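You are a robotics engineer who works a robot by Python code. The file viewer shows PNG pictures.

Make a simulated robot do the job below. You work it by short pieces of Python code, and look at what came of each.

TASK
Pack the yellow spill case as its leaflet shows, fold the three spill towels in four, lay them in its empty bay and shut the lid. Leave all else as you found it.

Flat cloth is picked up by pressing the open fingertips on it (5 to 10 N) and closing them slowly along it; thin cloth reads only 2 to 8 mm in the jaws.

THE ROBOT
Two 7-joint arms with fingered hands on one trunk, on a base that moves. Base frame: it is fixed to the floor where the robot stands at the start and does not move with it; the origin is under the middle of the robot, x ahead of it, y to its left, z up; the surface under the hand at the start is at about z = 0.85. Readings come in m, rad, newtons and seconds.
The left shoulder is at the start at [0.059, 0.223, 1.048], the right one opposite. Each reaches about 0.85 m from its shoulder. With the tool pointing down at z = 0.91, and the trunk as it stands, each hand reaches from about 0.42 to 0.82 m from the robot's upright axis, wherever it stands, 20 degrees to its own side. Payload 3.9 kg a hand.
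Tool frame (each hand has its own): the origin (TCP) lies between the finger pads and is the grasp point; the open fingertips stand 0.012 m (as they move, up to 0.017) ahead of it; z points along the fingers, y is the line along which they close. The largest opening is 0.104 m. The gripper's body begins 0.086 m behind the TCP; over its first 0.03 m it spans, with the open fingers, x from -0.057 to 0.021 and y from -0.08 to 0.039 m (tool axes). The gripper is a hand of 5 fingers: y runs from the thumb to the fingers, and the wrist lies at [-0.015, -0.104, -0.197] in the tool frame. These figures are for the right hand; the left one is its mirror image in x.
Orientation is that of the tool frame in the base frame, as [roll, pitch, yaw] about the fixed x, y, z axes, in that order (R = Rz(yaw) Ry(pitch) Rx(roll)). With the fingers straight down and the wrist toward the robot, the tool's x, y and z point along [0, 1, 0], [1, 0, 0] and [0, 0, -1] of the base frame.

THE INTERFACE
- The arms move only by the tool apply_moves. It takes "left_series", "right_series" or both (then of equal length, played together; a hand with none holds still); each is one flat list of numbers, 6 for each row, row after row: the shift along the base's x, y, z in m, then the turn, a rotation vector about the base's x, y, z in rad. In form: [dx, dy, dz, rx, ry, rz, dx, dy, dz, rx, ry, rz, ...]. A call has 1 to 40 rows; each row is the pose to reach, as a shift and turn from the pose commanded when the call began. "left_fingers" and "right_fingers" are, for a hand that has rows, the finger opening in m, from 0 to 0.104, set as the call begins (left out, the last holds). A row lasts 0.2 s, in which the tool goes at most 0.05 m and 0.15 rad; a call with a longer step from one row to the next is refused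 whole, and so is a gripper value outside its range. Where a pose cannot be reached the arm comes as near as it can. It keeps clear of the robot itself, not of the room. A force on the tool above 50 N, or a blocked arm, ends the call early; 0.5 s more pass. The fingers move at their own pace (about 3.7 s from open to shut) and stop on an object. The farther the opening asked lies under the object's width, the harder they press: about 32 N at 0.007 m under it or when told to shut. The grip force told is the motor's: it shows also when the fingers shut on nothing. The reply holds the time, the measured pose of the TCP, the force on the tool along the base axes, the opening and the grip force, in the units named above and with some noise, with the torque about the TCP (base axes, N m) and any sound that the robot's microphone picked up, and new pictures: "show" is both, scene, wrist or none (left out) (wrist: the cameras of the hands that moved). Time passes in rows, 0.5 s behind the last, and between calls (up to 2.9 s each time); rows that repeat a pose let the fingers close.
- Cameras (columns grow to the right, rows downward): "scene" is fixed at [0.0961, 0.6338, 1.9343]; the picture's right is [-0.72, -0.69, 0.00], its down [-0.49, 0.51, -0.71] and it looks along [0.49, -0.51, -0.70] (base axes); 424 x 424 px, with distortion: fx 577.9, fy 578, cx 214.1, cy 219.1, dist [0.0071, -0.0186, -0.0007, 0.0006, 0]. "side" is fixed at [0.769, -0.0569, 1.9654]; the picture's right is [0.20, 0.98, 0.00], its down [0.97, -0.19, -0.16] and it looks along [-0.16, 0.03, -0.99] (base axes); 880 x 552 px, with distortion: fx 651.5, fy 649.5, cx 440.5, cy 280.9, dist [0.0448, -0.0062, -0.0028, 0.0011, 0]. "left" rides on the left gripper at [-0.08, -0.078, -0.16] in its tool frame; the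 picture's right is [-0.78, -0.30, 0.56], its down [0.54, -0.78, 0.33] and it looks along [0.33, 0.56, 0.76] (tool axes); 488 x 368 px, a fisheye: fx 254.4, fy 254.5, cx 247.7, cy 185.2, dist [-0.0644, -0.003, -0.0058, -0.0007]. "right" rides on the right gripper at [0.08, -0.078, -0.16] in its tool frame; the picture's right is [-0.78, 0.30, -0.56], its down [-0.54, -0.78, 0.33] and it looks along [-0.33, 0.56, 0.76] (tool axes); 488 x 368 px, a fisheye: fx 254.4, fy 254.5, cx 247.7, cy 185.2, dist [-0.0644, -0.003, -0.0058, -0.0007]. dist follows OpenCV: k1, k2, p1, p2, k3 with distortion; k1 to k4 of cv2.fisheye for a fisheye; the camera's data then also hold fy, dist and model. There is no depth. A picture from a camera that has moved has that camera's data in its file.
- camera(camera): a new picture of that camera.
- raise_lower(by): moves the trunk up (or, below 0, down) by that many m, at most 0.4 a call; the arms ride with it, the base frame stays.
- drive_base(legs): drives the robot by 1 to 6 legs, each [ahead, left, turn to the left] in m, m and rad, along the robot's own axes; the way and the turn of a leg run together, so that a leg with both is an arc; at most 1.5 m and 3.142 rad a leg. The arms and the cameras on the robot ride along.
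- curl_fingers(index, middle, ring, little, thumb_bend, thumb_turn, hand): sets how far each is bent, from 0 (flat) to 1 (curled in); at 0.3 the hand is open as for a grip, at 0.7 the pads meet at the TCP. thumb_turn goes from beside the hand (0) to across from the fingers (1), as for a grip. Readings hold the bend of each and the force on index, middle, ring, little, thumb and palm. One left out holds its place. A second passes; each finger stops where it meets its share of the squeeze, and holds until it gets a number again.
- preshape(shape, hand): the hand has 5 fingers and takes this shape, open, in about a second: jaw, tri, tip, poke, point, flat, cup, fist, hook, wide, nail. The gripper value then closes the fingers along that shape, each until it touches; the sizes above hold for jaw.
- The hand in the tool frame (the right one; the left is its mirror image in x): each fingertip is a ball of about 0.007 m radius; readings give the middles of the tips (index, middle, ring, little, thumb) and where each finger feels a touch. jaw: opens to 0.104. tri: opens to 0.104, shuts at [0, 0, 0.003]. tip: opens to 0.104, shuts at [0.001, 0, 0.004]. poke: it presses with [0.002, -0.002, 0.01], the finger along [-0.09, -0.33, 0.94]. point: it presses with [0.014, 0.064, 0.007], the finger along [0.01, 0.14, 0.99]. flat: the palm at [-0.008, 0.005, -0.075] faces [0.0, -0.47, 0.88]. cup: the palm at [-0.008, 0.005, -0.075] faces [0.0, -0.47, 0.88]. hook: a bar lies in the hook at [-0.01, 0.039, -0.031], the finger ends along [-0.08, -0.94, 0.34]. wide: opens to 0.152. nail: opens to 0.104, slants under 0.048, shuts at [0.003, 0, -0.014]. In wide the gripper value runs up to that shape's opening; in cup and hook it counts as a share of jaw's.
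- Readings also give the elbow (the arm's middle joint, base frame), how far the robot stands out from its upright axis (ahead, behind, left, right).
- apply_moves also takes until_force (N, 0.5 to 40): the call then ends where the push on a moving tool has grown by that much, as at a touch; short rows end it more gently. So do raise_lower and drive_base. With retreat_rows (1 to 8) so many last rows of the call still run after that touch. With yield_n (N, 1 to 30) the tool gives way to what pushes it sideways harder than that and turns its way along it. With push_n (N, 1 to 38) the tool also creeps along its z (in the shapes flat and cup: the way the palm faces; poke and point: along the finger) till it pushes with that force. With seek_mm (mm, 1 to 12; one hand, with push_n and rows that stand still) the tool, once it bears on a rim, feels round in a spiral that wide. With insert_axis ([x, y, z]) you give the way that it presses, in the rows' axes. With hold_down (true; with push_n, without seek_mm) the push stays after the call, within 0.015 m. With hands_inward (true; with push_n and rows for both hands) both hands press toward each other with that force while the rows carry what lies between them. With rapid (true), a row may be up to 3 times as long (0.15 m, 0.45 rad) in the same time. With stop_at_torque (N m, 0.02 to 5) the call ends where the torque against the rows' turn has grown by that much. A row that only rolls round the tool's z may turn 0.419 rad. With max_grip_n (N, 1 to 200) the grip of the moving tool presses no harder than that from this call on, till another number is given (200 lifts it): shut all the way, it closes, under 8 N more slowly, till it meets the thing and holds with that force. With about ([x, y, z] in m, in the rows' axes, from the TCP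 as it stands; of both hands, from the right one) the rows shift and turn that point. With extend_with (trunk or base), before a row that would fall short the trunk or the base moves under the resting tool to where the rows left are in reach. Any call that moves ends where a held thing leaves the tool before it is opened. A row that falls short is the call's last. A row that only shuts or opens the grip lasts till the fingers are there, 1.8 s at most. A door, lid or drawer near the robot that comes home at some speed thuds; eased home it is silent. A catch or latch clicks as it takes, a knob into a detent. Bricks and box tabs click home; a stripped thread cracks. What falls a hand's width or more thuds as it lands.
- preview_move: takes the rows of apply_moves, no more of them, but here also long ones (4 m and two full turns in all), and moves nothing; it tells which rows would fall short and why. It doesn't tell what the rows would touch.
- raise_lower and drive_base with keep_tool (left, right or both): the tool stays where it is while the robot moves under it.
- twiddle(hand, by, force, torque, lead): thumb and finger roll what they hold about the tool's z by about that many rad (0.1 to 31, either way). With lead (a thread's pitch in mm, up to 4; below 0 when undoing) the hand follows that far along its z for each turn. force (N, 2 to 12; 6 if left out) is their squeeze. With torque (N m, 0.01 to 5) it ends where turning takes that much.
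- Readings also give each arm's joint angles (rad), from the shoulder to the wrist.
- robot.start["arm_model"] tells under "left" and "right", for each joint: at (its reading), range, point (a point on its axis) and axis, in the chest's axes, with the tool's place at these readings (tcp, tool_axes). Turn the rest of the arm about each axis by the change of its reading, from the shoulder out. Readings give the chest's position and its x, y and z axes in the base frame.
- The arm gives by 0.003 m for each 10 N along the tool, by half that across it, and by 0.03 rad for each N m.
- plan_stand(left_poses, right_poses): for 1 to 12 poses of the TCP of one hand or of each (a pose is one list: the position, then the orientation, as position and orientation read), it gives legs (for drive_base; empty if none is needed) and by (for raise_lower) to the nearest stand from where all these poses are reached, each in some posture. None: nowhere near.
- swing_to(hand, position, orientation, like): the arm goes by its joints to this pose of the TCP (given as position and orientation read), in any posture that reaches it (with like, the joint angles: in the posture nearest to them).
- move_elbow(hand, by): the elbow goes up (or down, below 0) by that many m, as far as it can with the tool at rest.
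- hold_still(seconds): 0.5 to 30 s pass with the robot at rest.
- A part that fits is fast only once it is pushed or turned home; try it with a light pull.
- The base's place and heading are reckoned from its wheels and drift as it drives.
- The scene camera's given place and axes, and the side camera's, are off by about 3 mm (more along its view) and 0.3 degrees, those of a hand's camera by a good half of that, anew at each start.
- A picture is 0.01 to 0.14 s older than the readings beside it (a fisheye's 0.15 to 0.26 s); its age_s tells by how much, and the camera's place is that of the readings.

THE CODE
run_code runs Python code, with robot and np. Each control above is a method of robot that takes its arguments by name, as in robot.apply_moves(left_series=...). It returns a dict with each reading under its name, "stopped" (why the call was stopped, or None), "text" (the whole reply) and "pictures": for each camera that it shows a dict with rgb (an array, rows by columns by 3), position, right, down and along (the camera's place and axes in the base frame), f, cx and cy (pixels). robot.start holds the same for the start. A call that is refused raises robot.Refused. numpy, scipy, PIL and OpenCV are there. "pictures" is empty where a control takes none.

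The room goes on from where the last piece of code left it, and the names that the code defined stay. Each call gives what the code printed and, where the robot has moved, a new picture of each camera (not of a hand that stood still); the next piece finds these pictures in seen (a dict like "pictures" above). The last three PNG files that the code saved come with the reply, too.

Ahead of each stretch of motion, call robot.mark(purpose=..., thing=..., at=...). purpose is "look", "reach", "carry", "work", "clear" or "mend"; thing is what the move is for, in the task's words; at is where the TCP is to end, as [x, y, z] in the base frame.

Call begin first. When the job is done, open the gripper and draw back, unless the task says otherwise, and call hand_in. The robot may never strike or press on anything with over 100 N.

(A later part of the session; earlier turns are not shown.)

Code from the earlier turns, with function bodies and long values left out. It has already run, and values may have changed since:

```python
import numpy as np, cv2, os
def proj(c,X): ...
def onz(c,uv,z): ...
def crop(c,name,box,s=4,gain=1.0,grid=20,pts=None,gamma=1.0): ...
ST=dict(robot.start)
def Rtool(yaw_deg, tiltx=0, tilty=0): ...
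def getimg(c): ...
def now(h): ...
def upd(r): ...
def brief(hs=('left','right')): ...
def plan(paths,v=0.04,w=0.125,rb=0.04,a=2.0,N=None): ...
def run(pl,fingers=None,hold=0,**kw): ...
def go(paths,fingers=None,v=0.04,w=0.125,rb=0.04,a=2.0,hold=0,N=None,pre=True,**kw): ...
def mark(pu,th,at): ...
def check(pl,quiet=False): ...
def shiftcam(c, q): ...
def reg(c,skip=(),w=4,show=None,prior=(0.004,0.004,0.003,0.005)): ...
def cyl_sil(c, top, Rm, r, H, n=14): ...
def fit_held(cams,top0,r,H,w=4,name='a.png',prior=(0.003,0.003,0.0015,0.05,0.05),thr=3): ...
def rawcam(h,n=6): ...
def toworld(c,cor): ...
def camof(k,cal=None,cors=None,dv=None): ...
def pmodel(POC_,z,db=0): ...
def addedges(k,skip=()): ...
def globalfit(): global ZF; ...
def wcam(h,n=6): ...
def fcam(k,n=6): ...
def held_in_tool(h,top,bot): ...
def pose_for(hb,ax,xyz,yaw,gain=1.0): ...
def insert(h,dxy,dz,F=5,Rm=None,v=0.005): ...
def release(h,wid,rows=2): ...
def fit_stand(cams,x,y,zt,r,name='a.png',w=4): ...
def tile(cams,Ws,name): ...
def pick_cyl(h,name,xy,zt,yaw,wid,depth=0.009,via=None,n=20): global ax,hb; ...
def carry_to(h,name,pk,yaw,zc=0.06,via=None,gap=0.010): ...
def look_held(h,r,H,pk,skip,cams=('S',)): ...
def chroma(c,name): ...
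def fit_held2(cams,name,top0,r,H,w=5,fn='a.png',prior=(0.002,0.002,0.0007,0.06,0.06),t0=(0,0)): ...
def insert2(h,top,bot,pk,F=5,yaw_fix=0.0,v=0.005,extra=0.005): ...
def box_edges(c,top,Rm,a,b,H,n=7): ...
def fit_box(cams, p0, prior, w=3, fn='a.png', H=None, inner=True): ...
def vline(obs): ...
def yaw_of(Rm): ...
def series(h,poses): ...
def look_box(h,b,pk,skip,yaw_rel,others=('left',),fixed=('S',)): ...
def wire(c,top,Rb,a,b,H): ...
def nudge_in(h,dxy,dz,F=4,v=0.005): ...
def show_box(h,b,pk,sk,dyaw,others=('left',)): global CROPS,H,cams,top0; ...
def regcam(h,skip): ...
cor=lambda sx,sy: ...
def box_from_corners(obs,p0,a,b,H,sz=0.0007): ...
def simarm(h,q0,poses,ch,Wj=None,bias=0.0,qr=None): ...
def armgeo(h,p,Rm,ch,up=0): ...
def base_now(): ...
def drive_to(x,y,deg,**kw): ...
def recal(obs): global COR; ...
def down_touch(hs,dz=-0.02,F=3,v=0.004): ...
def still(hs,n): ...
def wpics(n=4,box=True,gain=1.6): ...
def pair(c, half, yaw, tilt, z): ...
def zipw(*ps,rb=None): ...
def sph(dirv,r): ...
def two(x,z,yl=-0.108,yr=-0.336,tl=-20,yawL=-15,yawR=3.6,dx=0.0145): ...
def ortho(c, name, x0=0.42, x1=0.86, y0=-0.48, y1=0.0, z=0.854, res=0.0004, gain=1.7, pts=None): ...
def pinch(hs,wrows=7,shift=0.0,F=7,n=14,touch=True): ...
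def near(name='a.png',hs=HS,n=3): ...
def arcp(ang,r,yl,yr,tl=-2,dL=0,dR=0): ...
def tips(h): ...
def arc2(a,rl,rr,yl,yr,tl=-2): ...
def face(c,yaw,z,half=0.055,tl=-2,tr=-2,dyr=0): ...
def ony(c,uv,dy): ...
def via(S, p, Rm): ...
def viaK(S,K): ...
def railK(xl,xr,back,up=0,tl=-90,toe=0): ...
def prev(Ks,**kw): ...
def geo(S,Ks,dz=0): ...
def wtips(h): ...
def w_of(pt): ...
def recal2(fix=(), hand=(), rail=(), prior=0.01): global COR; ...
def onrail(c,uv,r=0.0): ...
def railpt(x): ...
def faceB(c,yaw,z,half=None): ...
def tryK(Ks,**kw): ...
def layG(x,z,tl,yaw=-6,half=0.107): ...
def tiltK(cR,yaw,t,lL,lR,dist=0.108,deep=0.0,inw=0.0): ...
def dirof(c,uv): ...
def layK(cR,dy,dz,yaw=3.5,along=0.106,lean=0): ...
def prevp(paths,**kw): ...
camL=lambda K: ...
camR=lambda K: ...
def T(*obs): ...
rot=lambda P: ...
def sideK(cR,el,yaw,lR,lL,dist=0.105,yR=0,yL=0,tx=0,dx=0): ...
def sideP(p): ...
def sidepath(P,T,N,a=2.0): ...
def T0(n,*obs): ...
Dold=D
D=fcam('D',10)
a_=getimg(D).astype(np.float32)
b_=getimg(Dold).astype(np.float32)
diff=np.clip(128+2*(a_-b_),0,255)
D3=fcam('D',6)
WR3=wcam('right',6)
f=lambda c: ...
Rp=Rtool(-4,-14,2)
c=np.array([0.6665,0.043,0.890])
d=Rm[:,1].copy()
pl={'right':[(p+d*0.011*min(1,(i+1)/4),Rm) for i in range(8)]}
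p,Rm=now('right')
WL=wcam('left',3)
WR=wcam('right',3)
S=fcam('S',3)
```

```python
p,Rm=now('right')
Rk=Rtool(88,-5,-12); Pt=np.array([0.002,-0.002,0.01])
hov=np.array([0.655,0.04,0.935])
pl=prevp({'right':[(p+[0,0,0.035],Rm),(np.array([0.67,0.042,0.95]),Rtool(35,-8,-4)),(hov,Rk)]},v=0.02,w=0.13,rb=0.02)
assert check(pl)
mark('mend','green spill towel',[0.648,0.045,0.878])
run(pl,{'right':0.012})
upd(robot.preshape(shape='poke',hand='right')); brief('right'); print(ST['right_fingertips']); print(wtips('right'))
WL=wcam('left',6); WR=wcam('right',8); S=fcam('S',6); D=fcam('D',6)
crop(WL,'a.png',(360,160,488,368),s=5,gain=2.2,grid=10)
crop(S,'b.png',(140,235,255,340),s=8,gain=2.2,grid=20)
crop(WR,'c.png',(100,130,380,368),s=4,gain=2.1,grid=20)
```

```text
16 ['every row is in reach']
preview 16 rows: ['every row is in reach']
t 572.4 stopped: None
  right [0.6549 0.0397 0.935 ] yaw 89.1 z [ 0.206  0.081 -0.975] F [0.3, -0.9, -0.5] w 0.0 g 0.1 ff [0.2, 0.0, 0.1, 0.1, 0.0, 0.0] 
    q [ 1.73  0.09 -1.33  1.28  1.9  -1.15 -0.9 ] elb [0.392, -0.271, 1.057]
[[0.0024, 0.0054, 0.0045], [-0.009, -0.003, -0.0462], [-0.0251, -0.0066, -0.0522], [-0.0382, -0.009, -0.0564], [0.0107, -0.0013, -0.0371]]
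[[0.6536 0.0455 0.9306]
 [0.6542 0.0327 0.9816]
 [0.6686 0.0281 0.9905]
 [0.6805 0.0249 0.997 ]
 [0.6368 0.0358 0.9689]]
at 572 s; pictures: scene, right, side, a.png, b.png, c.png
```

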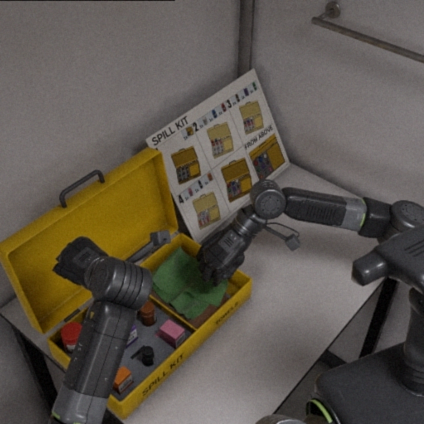

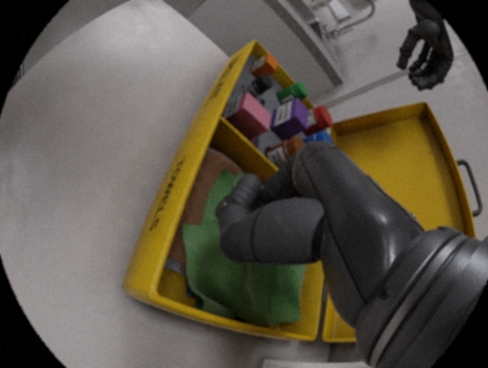

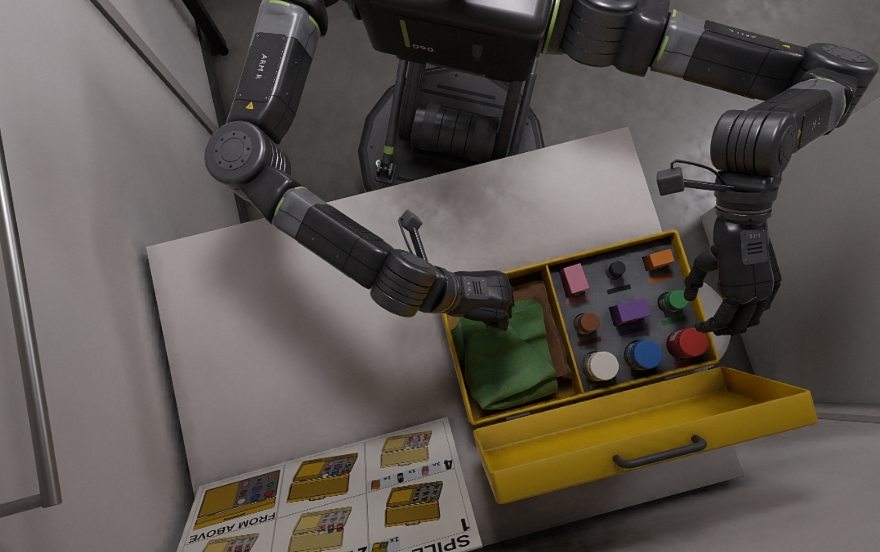

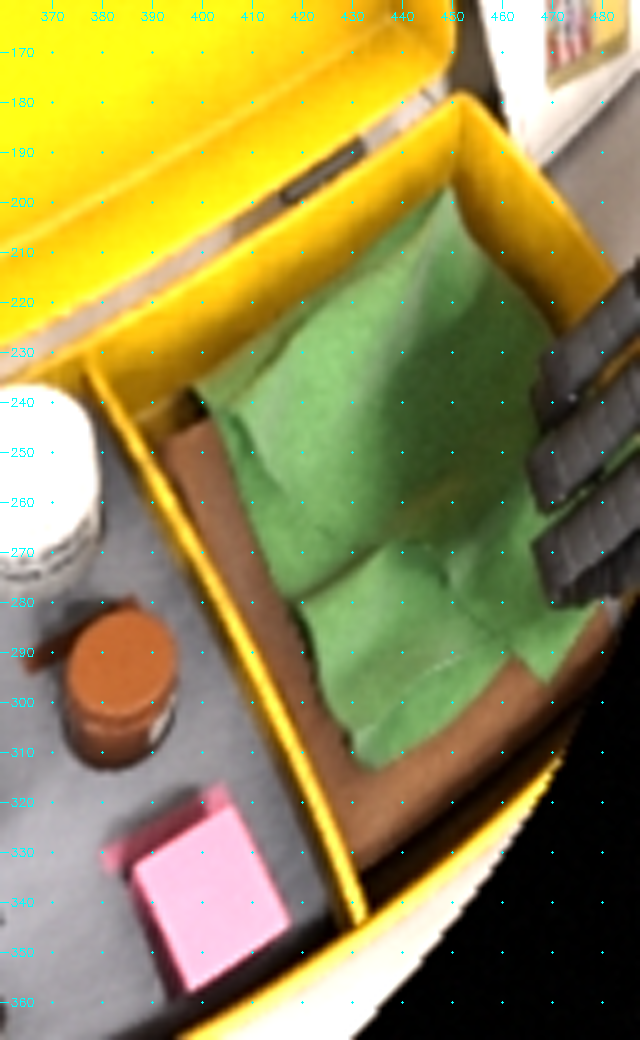

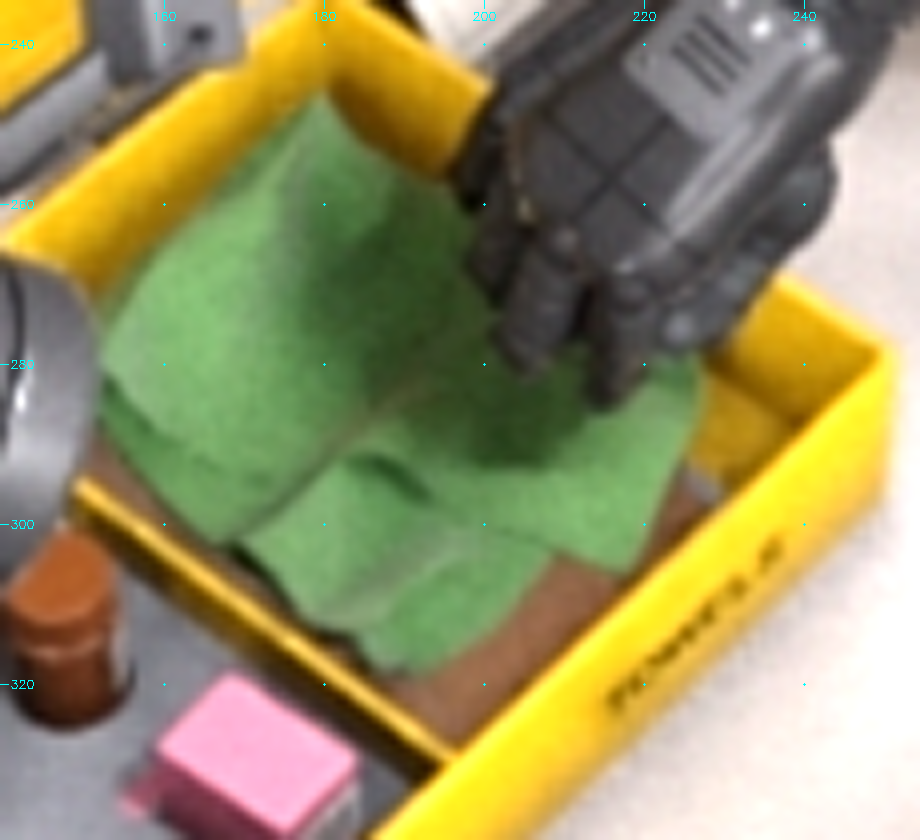

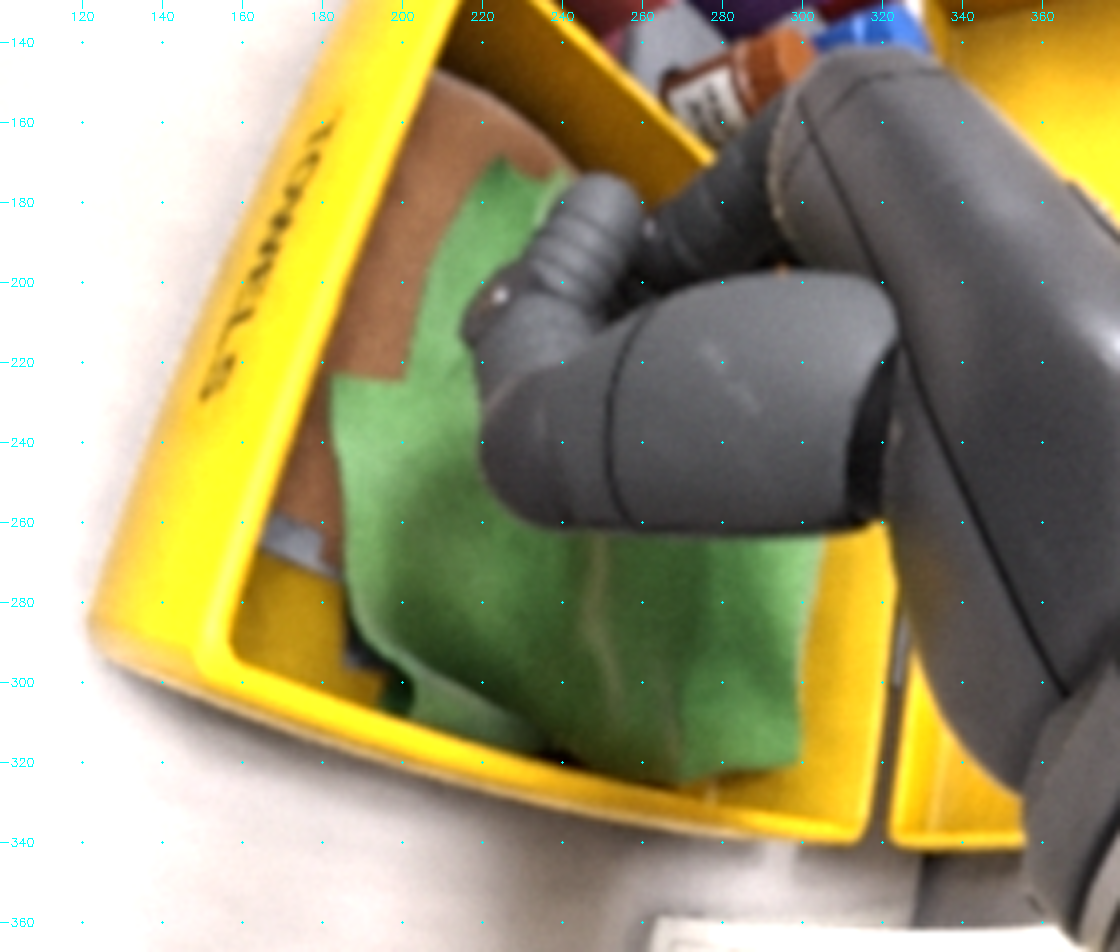

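```python
c1=T0('top',(WL,(469.5,296)),(WR,(182,223.5)),(S,(218,306)))
cr=T0('cross',(WL,(461,291)),(WR,(201,224)),(S,(208.5,303.5)))
c3=T0('3',(WR,(225,168)),(S,(187,318)))
for uv in [(185,250),(187,275),(192,290),(203,208),(208,192)]: print(uv,onz(WR,uv,0.872).round(3))
```

```text
top [0.6381 0.0516 0.8674] [0.0016, 0.0009, 0.0017]
cross [0.6581 0.0631 0.8681] [0.0008, 0.0007, 0.0007]
3 [0.6562 0.1325 0.8808] [0.0014, 0.0014]
(185, 250) [0.65  0.027 0.872]
(187, 275) [0.661 0.006 0.872]
(192, 290) [ 0.671 -0.005  0.872]
(203, 208) [0.652 0.078 0.872]
(208, 192) [0.651 0.098 0.872]
at 572 s; pictures: none, as the robot has not moved
```

```python
Rk=Rtool(88,-5,1); it=np.array(ST['right_fingertips'][0])
tip=np.array([0.649,0.046,0.884]); tcp=tip-Rk@it
mark('mend','green spill towel',np.array([0.644,0.122,0.876])-Rk@it)
go({'right':[(tcp,Rk)]},v=0.018,w=0.08)
down_touch(['right'],-0.018,2.5,0.004); print(wtips('right')[0])
p,Rm=now('right')
offs=[(0,0),(-0.001,0.003),(-0.002,0.009),(-0.0035,0.016),(-0.005,0.023),(-0.0055,0.030),(-0.006,0.035)]
run({'right':[(p+[a,b,0],Rm) for a,b in offs]},push_n=3); brief('right'); print(wtips('right')[0])
WL=wcam('left',6); WR=wcam('right',8); S=fcam('S',6)
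crop(WL,'a.png',(360,160,488,368),s=5,gain=2.2,grid=10)
crop(S,'b.png',(140,235,255,340),s=8,gain=2.2,grid=20)
crop(WR,'c.png',(100,130,380,368),s=4,gain=2.1,grid=20)
```

```text
t 575.7 stopped: stopped in row 5 (right hand): the force on the tool changed by as much as was asked; the commanded pose now lies on the row's line, as far along as the tool got
  right [0.6518 0.0408 0.8737] yaw 88.0 z [-0.011  0.086 -0.996] F [-0.4, -0.2, 1.0] w 0.0 g 0.1 ff [0.0, 0.0, 0.0, 0.1, 0.0, 0.1] 
    q [ 1.63 -0.   -1.35  1.07  1.96 -1.27 -0.95] elb [0.403, -0.242, 1.023]
  * right joints allow a turn about the tool's z of: [2.793, -0.698]
  * stopped in row 5 (right hand): the force on the tool changed by as much as was asked; the commanded pose now lies on the row's line, as far along as the tool got
[0.65   0.0403 0.8707]
t 577.7 stopped: None
  right [0.6461 0.0722 0.8714] yaw 87.9 z [-0.009  0.086 -0.996] F [0.1, -5.2, 7.7] w 0.0 g 0.1 ff [0.0, 0.1, 0.0, 0.1, 0.0, 0.1] 
    q [ 1.62 -0.05 -1.35  1.08  1.93 -1.24 -0.9 ] elb [0.409, -0.226, 1.021]
  * right joints allow a turn about the tool's z of: [2.618, -0.524]
[0.6436 0.0697 0.869 ]
at 579 s; pictures: scene, right, side, a.png, b.png, c.png
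```

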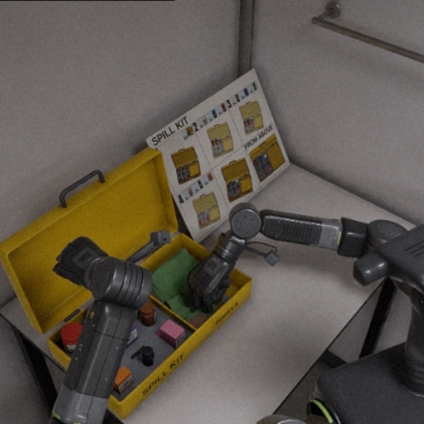

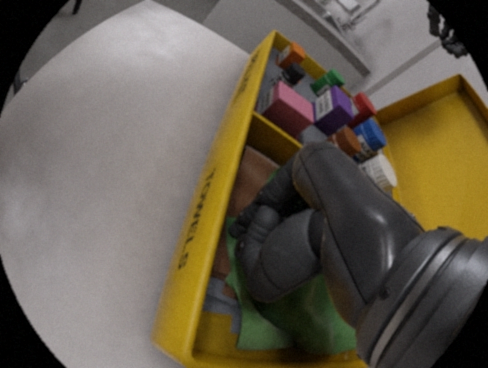

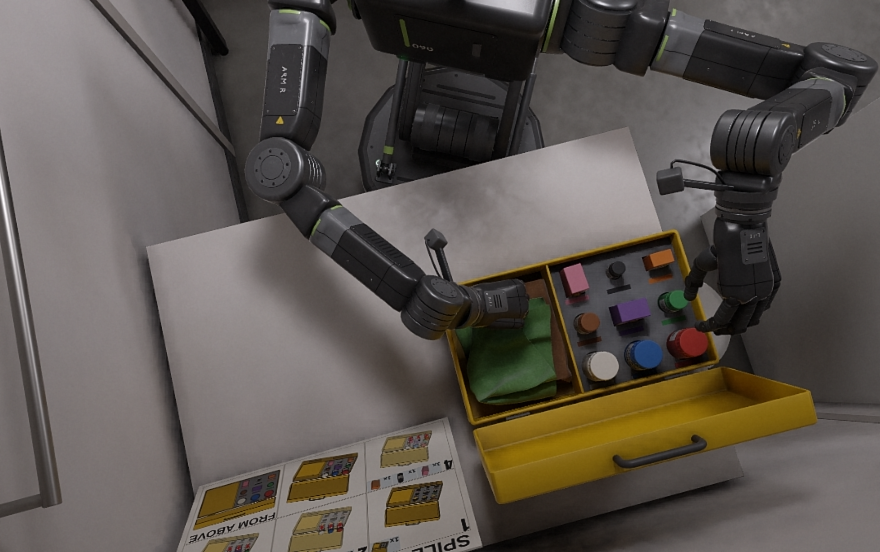

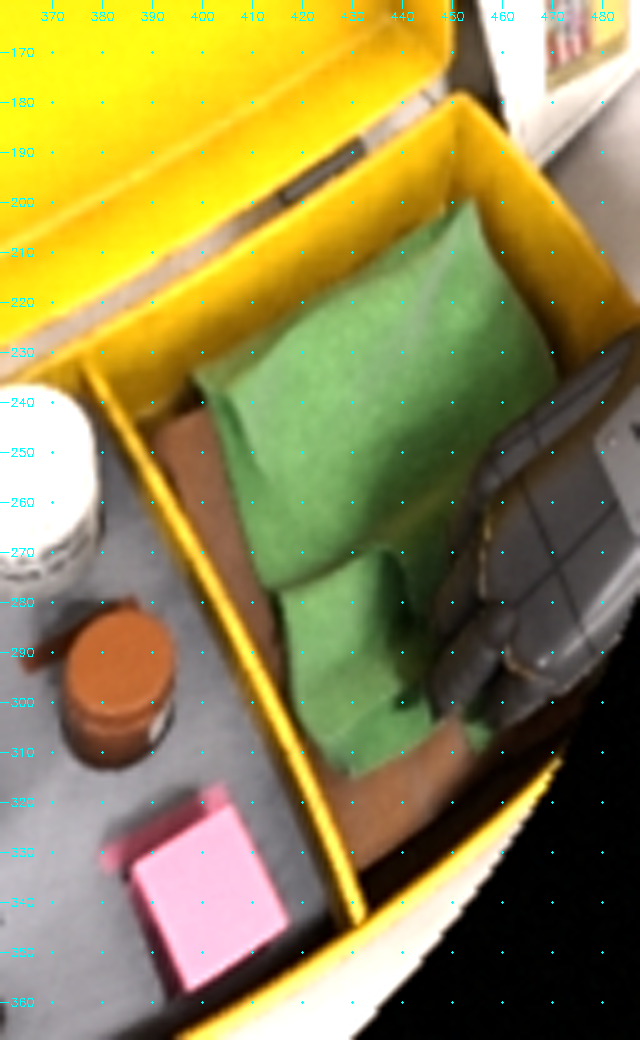

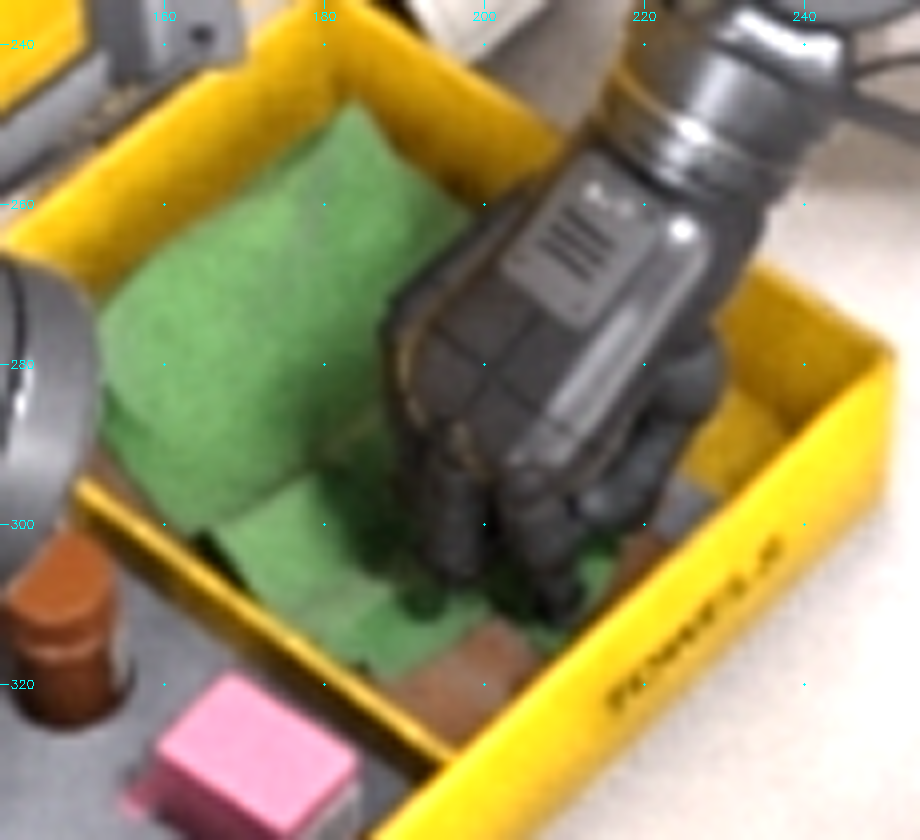

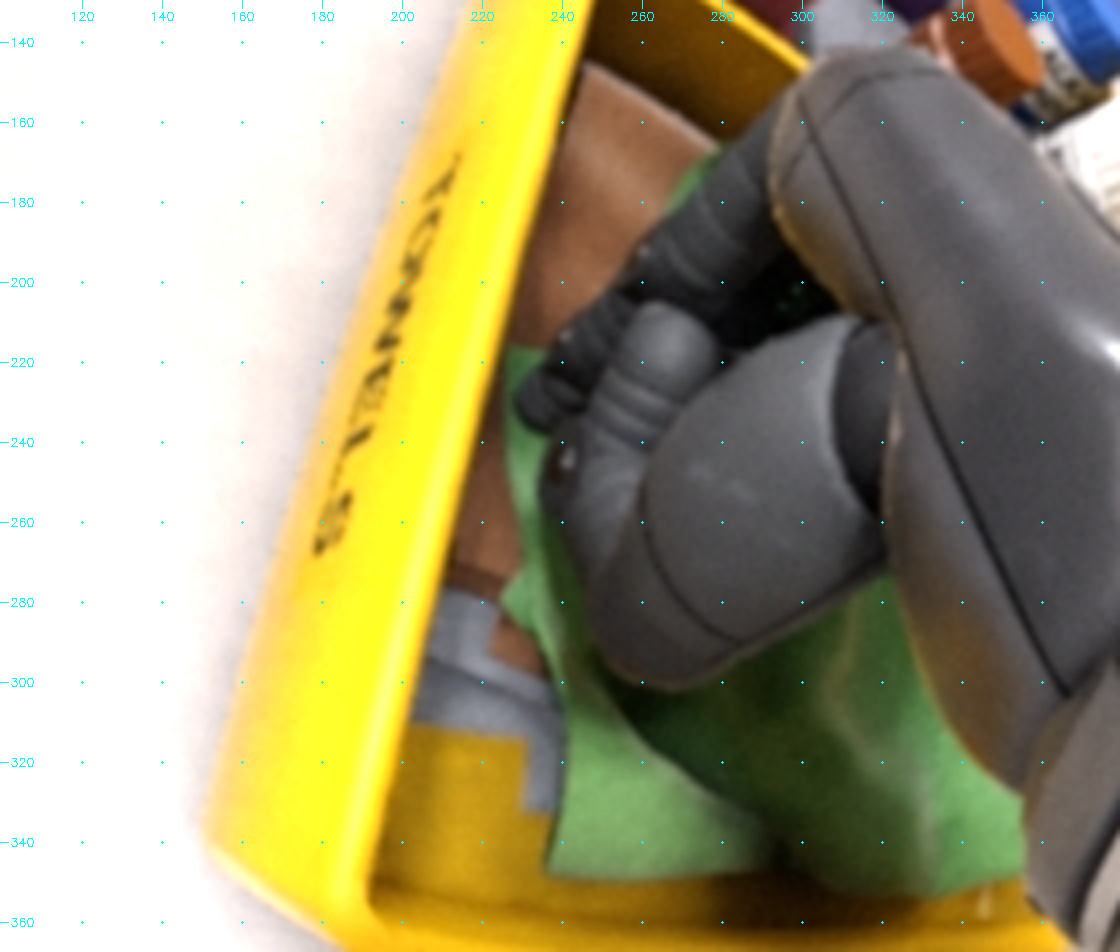

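```python
p,Rm=now('right')
offs=[(0,-0.001,0.003),(0,-0.001,0.0045),(0,0.002,0.005),(0,0.007,0.0053),(0,0.013,0.0056),(0.0005,0.019,0.006),(0.001,0.024,0.0063)]
run({'right':[(p+np.array(o),Rm) for o in offs]}); brief('right'); print(wtips('right')[0])
WL=wcam('left',4); WR=wcam('right',5); S=fcam('S',4)
crop(WL,'a.png',(360,160,488,368),s=5,gain=2.2,grid=10)
crop(S,'b.png',(140,235,255,340),s=8,gain=2.2,grid=20)
crop(WR,'c.png',(100,130,380,368),s=4,gain=2.1,grid=20)
```

```text
t 580.6 stopped: None
  right [0.647  0.0975 0.8746] yaw 87.9 z [-0.011  0.086 -0.996] F [0.1, -1.7, 0.6] w 0.0 g 0.1 ff [0.0, 0.0, 0.0, 0.1, 0.0, 0.0] 
    q [ 1.7  -0.1  -1.47  1.05  2.05 -1.16 -0.9 ] elb [0.415, -0.211, 1.043]
  * right joints allow a turn about the tool's z of: [1.92, -0.524]
[0.6447 0.0981 0.8717]
at 581 s; pictures: scene, right, side, a.png, b.png, c.png
```

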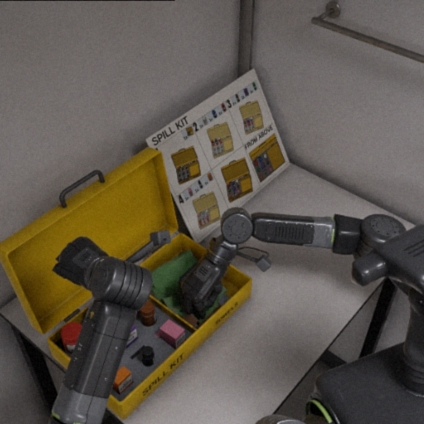

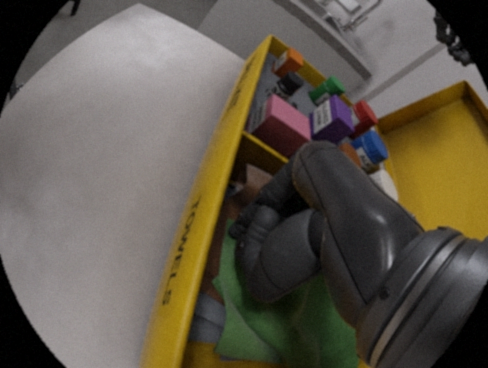

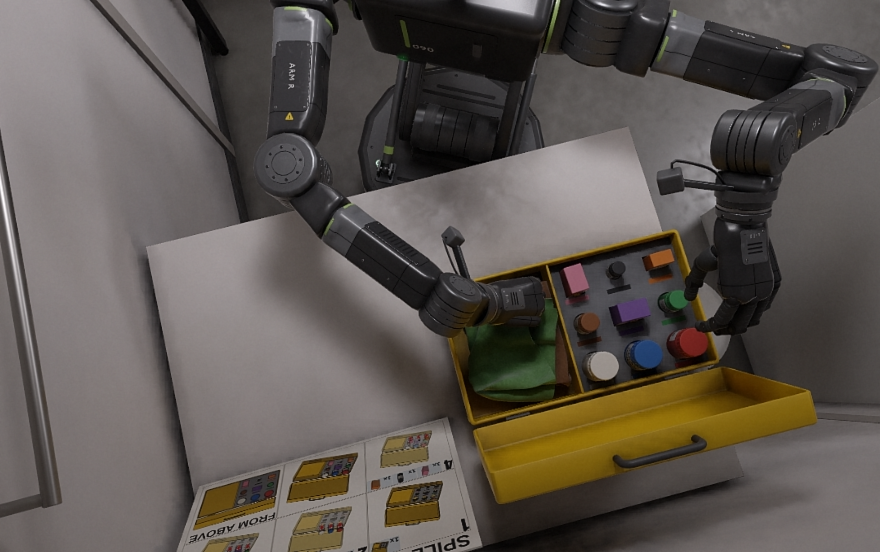

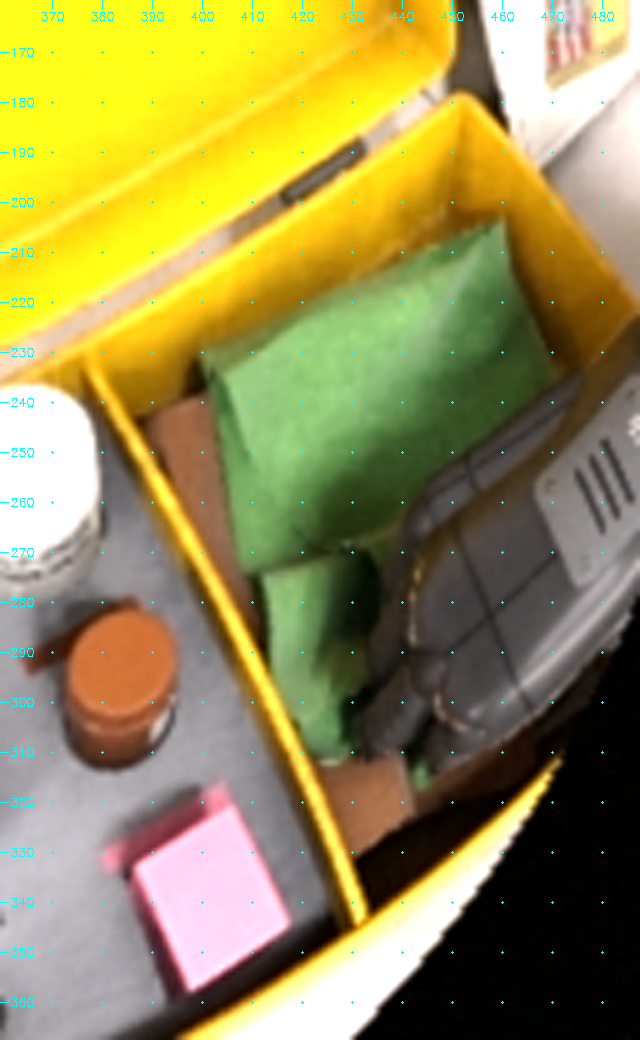

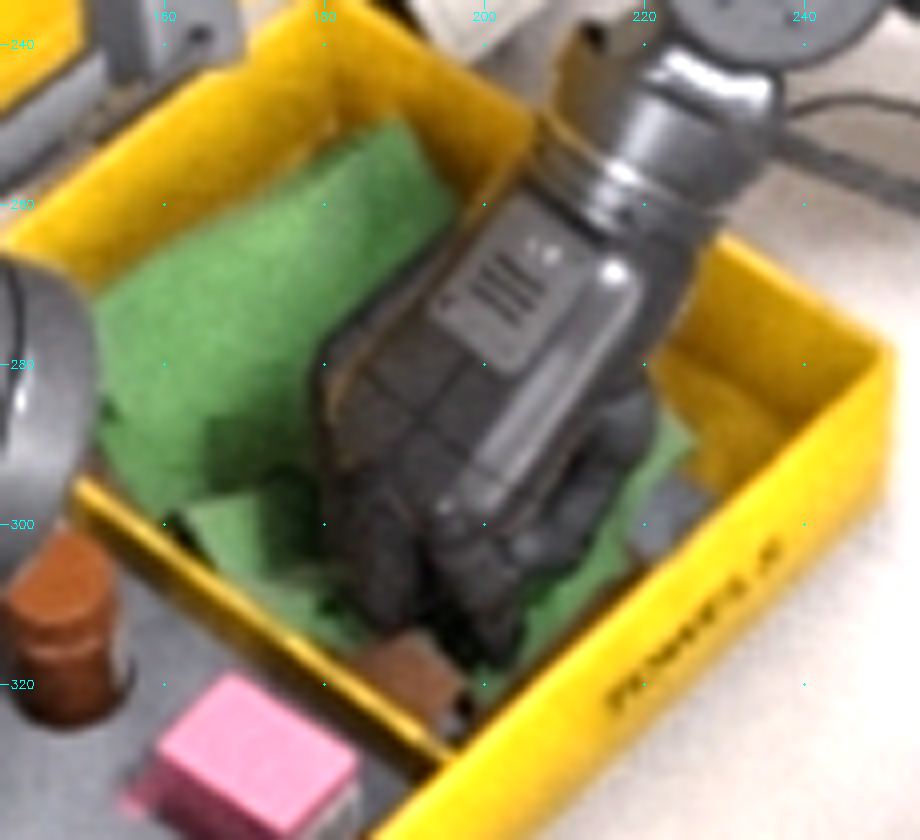

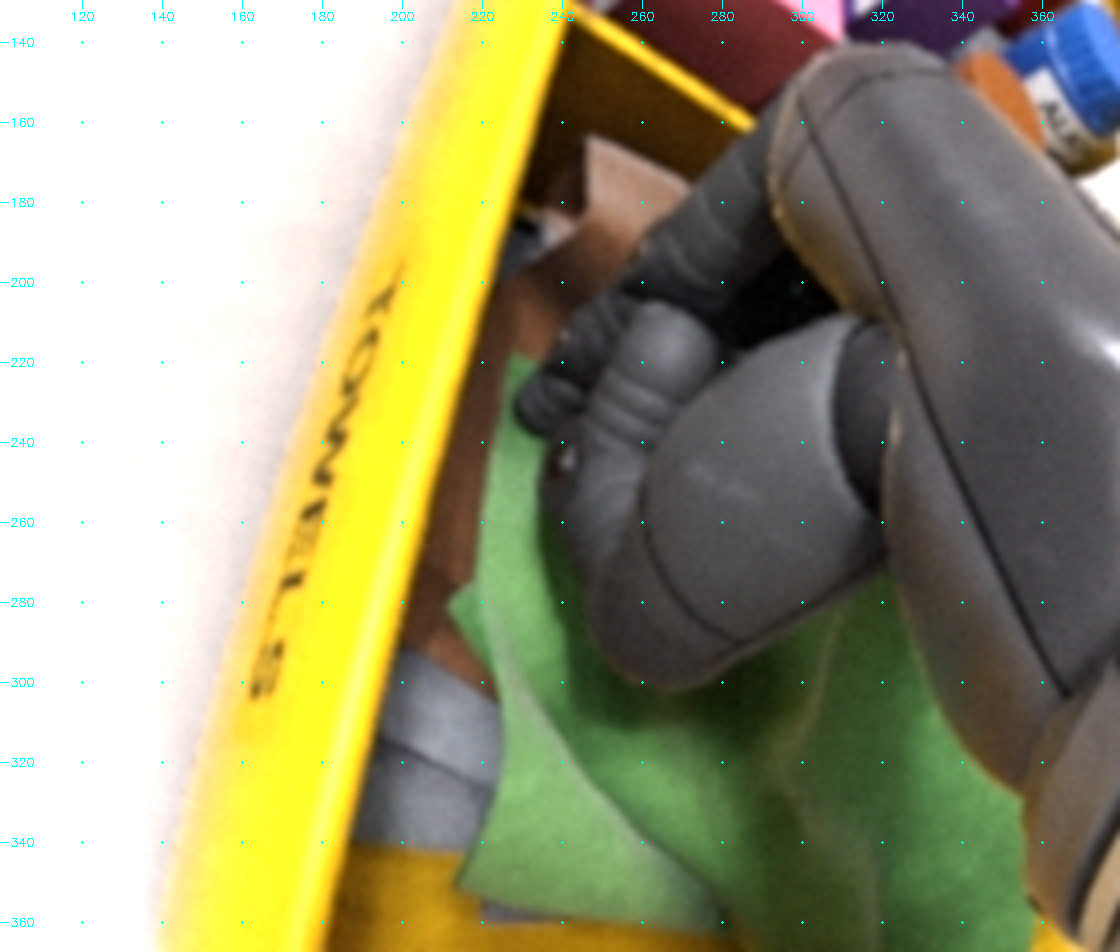

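```python
p,Rm=now('right')
mark('clear','green spill towel',[0.585,0.03,0.965])
go({'right':[(p+[0,-0.002,0.03],Rm),(np.array([0.635,0.075,0.95]),Rm),(np.array([0.585,0.03,0.965]),Rm)]},v=0.025,rb=0.025); brief('right')
WL=wcam('left',8); WR=wcam('right',8); S=fcam('S',8); D=fcam('D',10)
ortho(D,'a.png',0.58,0.86,-0.06,0.20,z=0.885,res=0.0003,gain=2.3)
crop(S,'b.png',(140,235,255,340),s=8,gain=2.2,grid=20)
crop(WL,'c.png',(360,160,488,368),s=5,gain=2.4,grid=10)
```

```text
t 582.7 stopped: None
  right [0.5848 0.0302 0.9648] yaw 87.9 z [-0.009  0.086 -0.996] F [0.0, -0.7, -0.5] w 0.0 g 0.0 ff [0.0, 0.0, 0.0, 0.0, 0.0, 0.0] 
    q [ 1.87  0.19 -1.45  1.42  2.18 -1.19 -0.76] elb [0.373, -0.297, 1.102]
  * right joints allow a turn about the tool's z of: [2.618, -1.222]
at 583 s; pictures: scene, right, side, a.png, b.png, c.png
```

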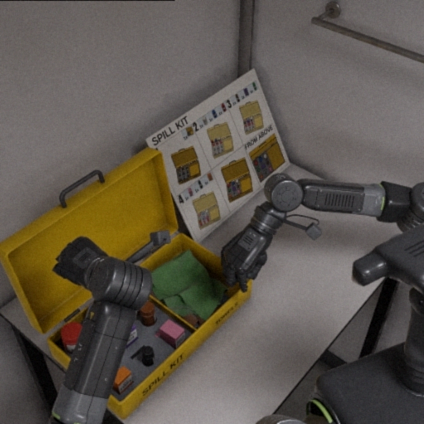

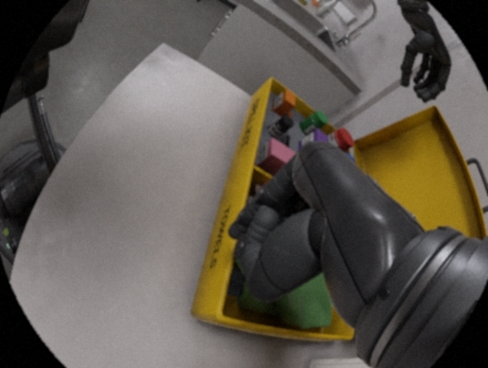

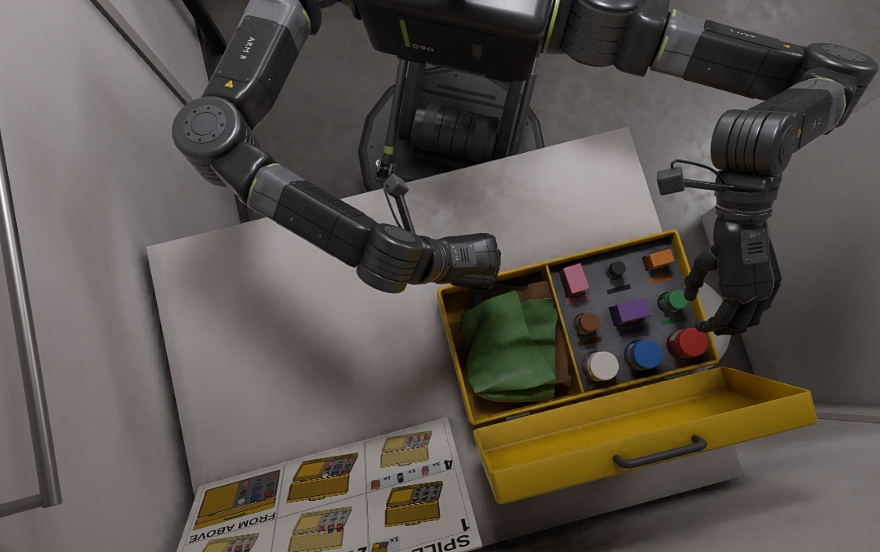

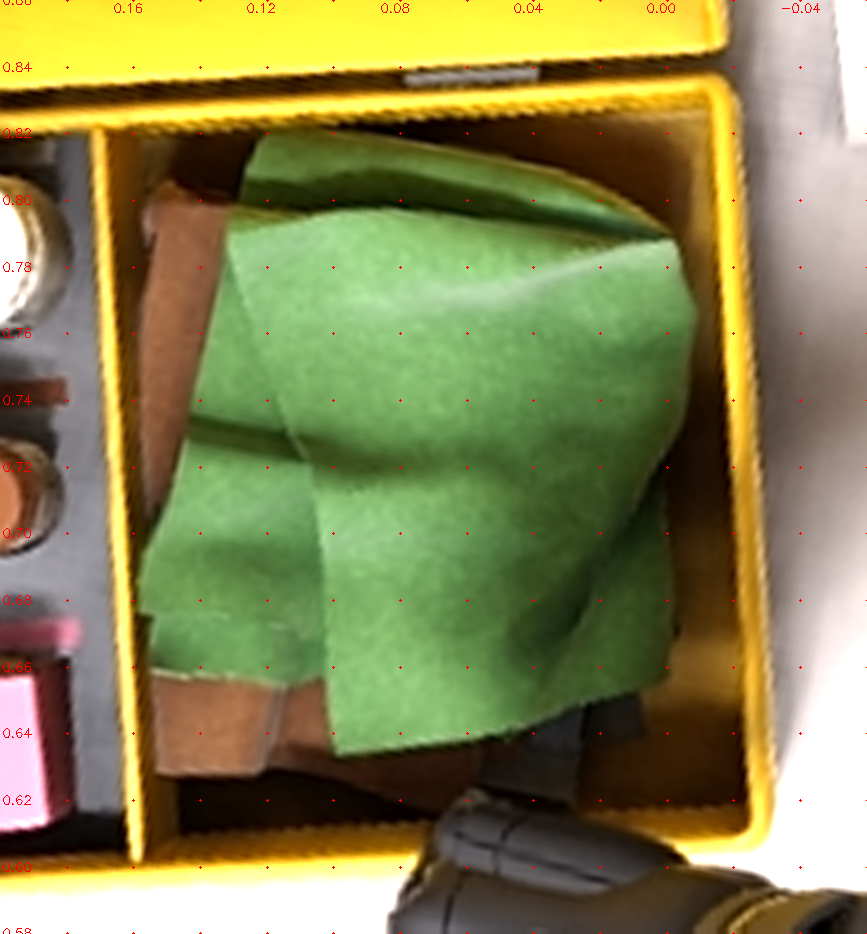

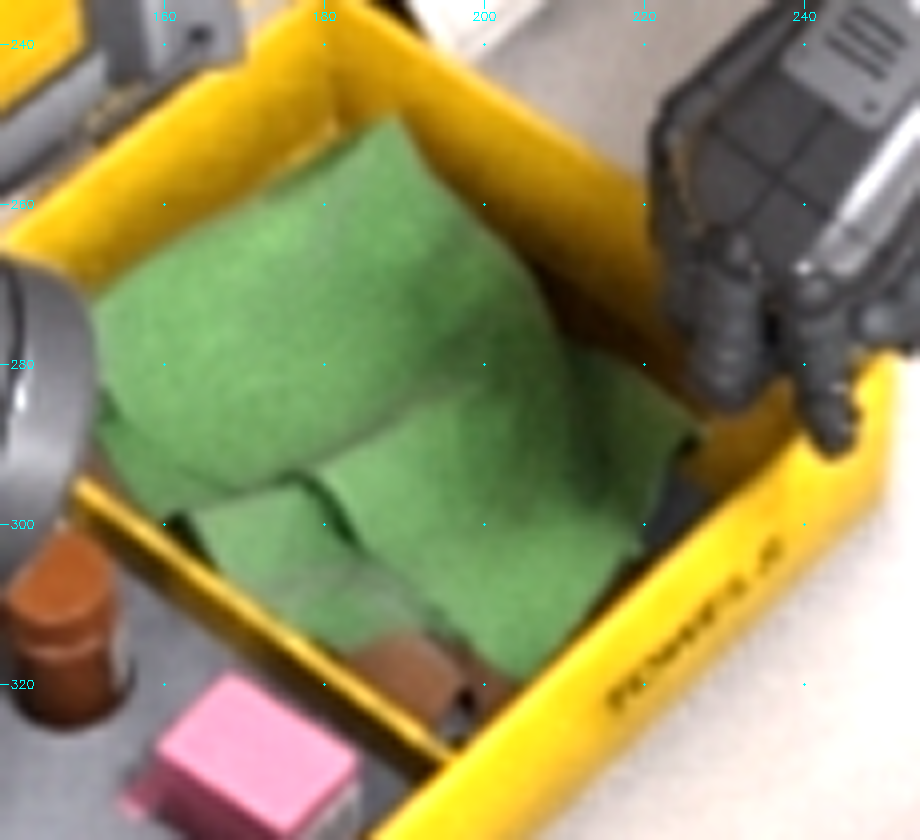

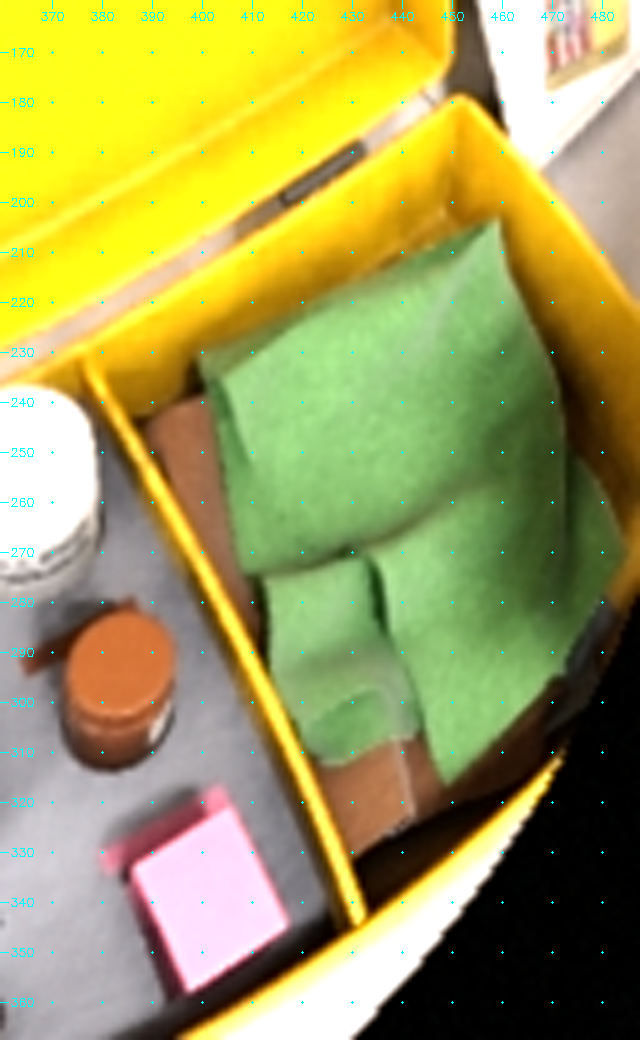

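```python
D=fcam('D',24); WL=wcam('left',20)
ortho(D,'a.png',0.595,0.72,-0.04,0.17,z=0.867,res=0.0002,gain=4.2)
crop(WL,'b.png',(410,255,488,345),s=10,gain=4.0,grid=10,gamma=0.85)
c1=T0('top',(WL,(449,316)),(S,(203,319)))
print(onz(WL,(449,316),0.87),onz(WL,(449,316),0.88))
T0('ridge',(WL,(442,321)),(S,(197,321)))
T0('fold end',(WL,(485,268)),(S,(227,288)))
T0('arch',(WL,(433,270)),(S,(177,293)))
T0('l2 ridge',(WL,(412,274)),(S,(162,298)))
T0('closed',(WL,(459,203)),(S,(189,249)))
```

```text
top [0.6318 0.1052 0.8777] [0.0025, 0.0025]
[0.6316 0.0999 0.87  ] [0.631  0.1035 0.88  ]
ridge [0.6316 0.1231 0.8887] [0.003, 0.003]
fold end [0.658  0.0003 0.87  ] [0.0021, 0.0021]
arch [0.7168 0.1045 0.8926] [0.001, 0.001]
l2 ridge [0.7304 0.1386 0.8933] [0.0006, 0.0006]
closed [ 0.7882 -0.0028  0.9025] [0.0011, 0.0011]
at 583 s; pictures: a.png, b.png
```

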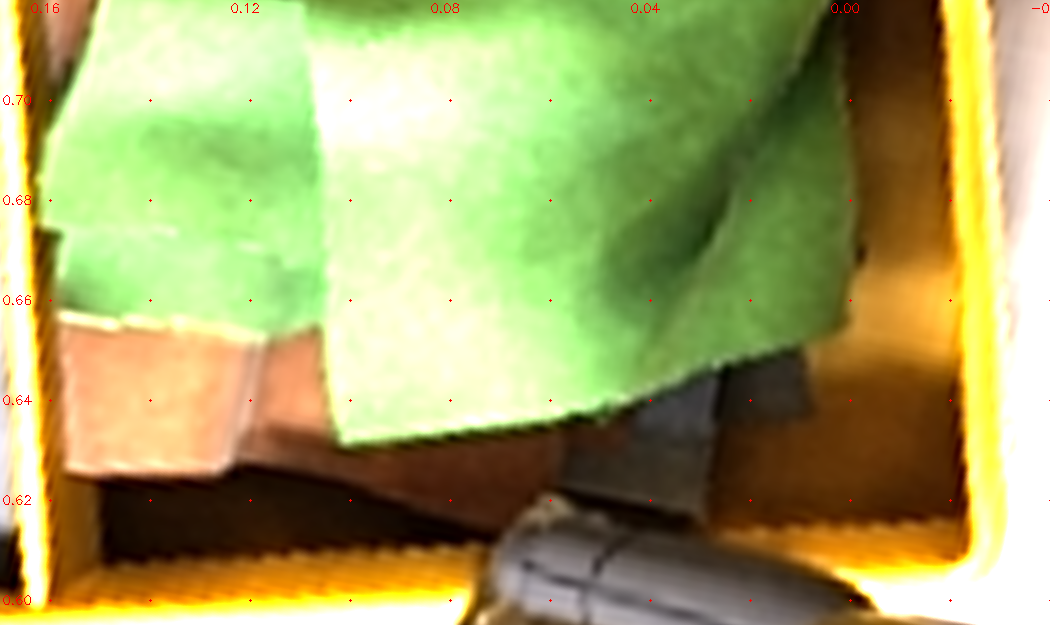

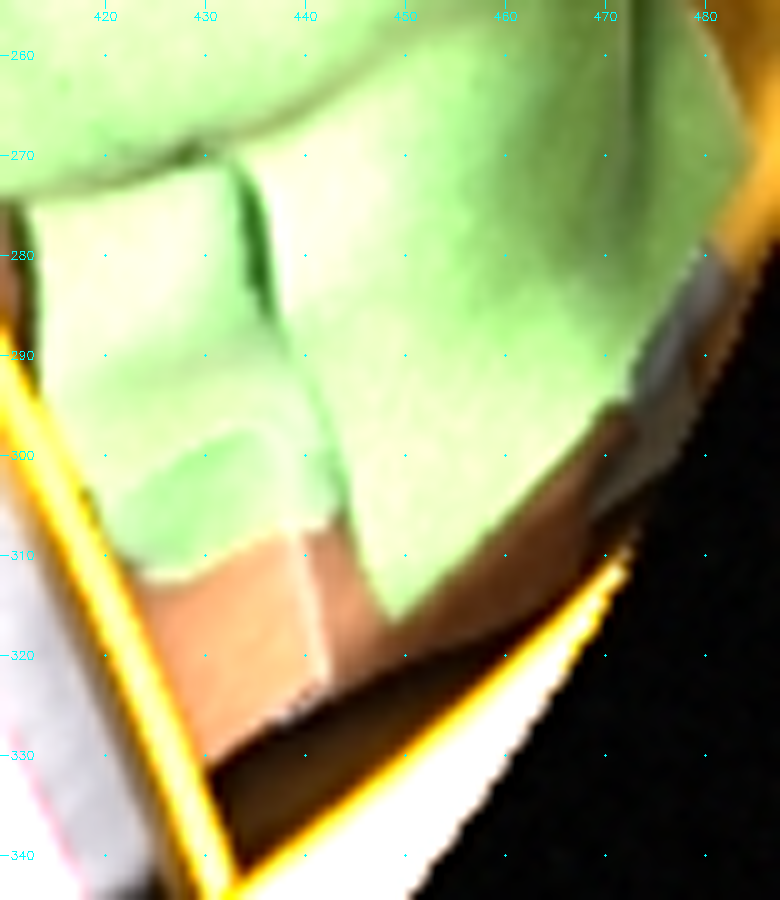

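```python
mark('mend','green spill towel',[0.646,0.069,0.876])
upd(robot.preshape(shape='tip',hand='right')); print(ST['right_fingertips'],ST['right_gripper_width'])
Rk=Rtool(88,-2,-3)
pl=plan({'right':[(np.array([0.64,0.062,0.955]),Rk),(np.array([0.646,0.069,0.925]),Rk)]},v=0.008,w=0.05,rb=0.02,N=12)
assert check(pl)
run(pl,{'right':0.03}); brief('right'); print(ST['right_fingertips']); print(wtips('right'))
WR=wcam('right',6); S=fcam('S',6)
tp=wtips('right')[[0,4]].copy(); tp[:,2]=0.868
crop(WR,'c.png',(100,130,380,368),s=4,gain=2.1,grid=20,pts=proj(WR,tp))
crop(S,'b.png',(140,235,255,340),s=8,gain=2.2,grid=20,pts=proj(S,tp))
```

```text
[[0.0003, 0.0537, 0.0038], [-0.0092, -0.0044, -0.0464], [-0.024, -0.0069, -0.0552], [-0.0368, -0.009, -0.0616], [-0.0003, -0.0564, 0.0024]] 0.0948
preview 12 rows: ['every row is in reach']
t 586.9 stopped: None
  right [0.646  0.069  0.9255] yaw 87.8 z [ 0.052  0.036 -0.998] F [0.2, -0.9, -0.6] w 0.0299 g 0.1 ff [0.1, 0.1, 0.0, 0.1, 0.0, 0.1] 
    q [ 1.83 -0.02 -1.5   1.13  2.1  -1.16 -0.88] elb [0.405, -0.234, 1.089]
  * right joints allow a turn about the tool's z of: [1.92, -0.698]
[[-0.0005, 0.0217, 0.0038], [-0.0095, -0.0033, -0.0473], [-0.0258, -0.0069, -0.055], [-0.0365, -0.0076, -0.0612], [0.0, -0.0229, 0.0032]]
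[[0.6475 0.0908 0.9226]
 [0.6528 0.0636 0.9731]
 [0.6686 0.0591 0.9814]
 [0.6789 0.0577 0.9881]
 [0.6452 0.0463 0.9214]]
at 587 s; pictures: scene, right, side, c.png, b.png
```

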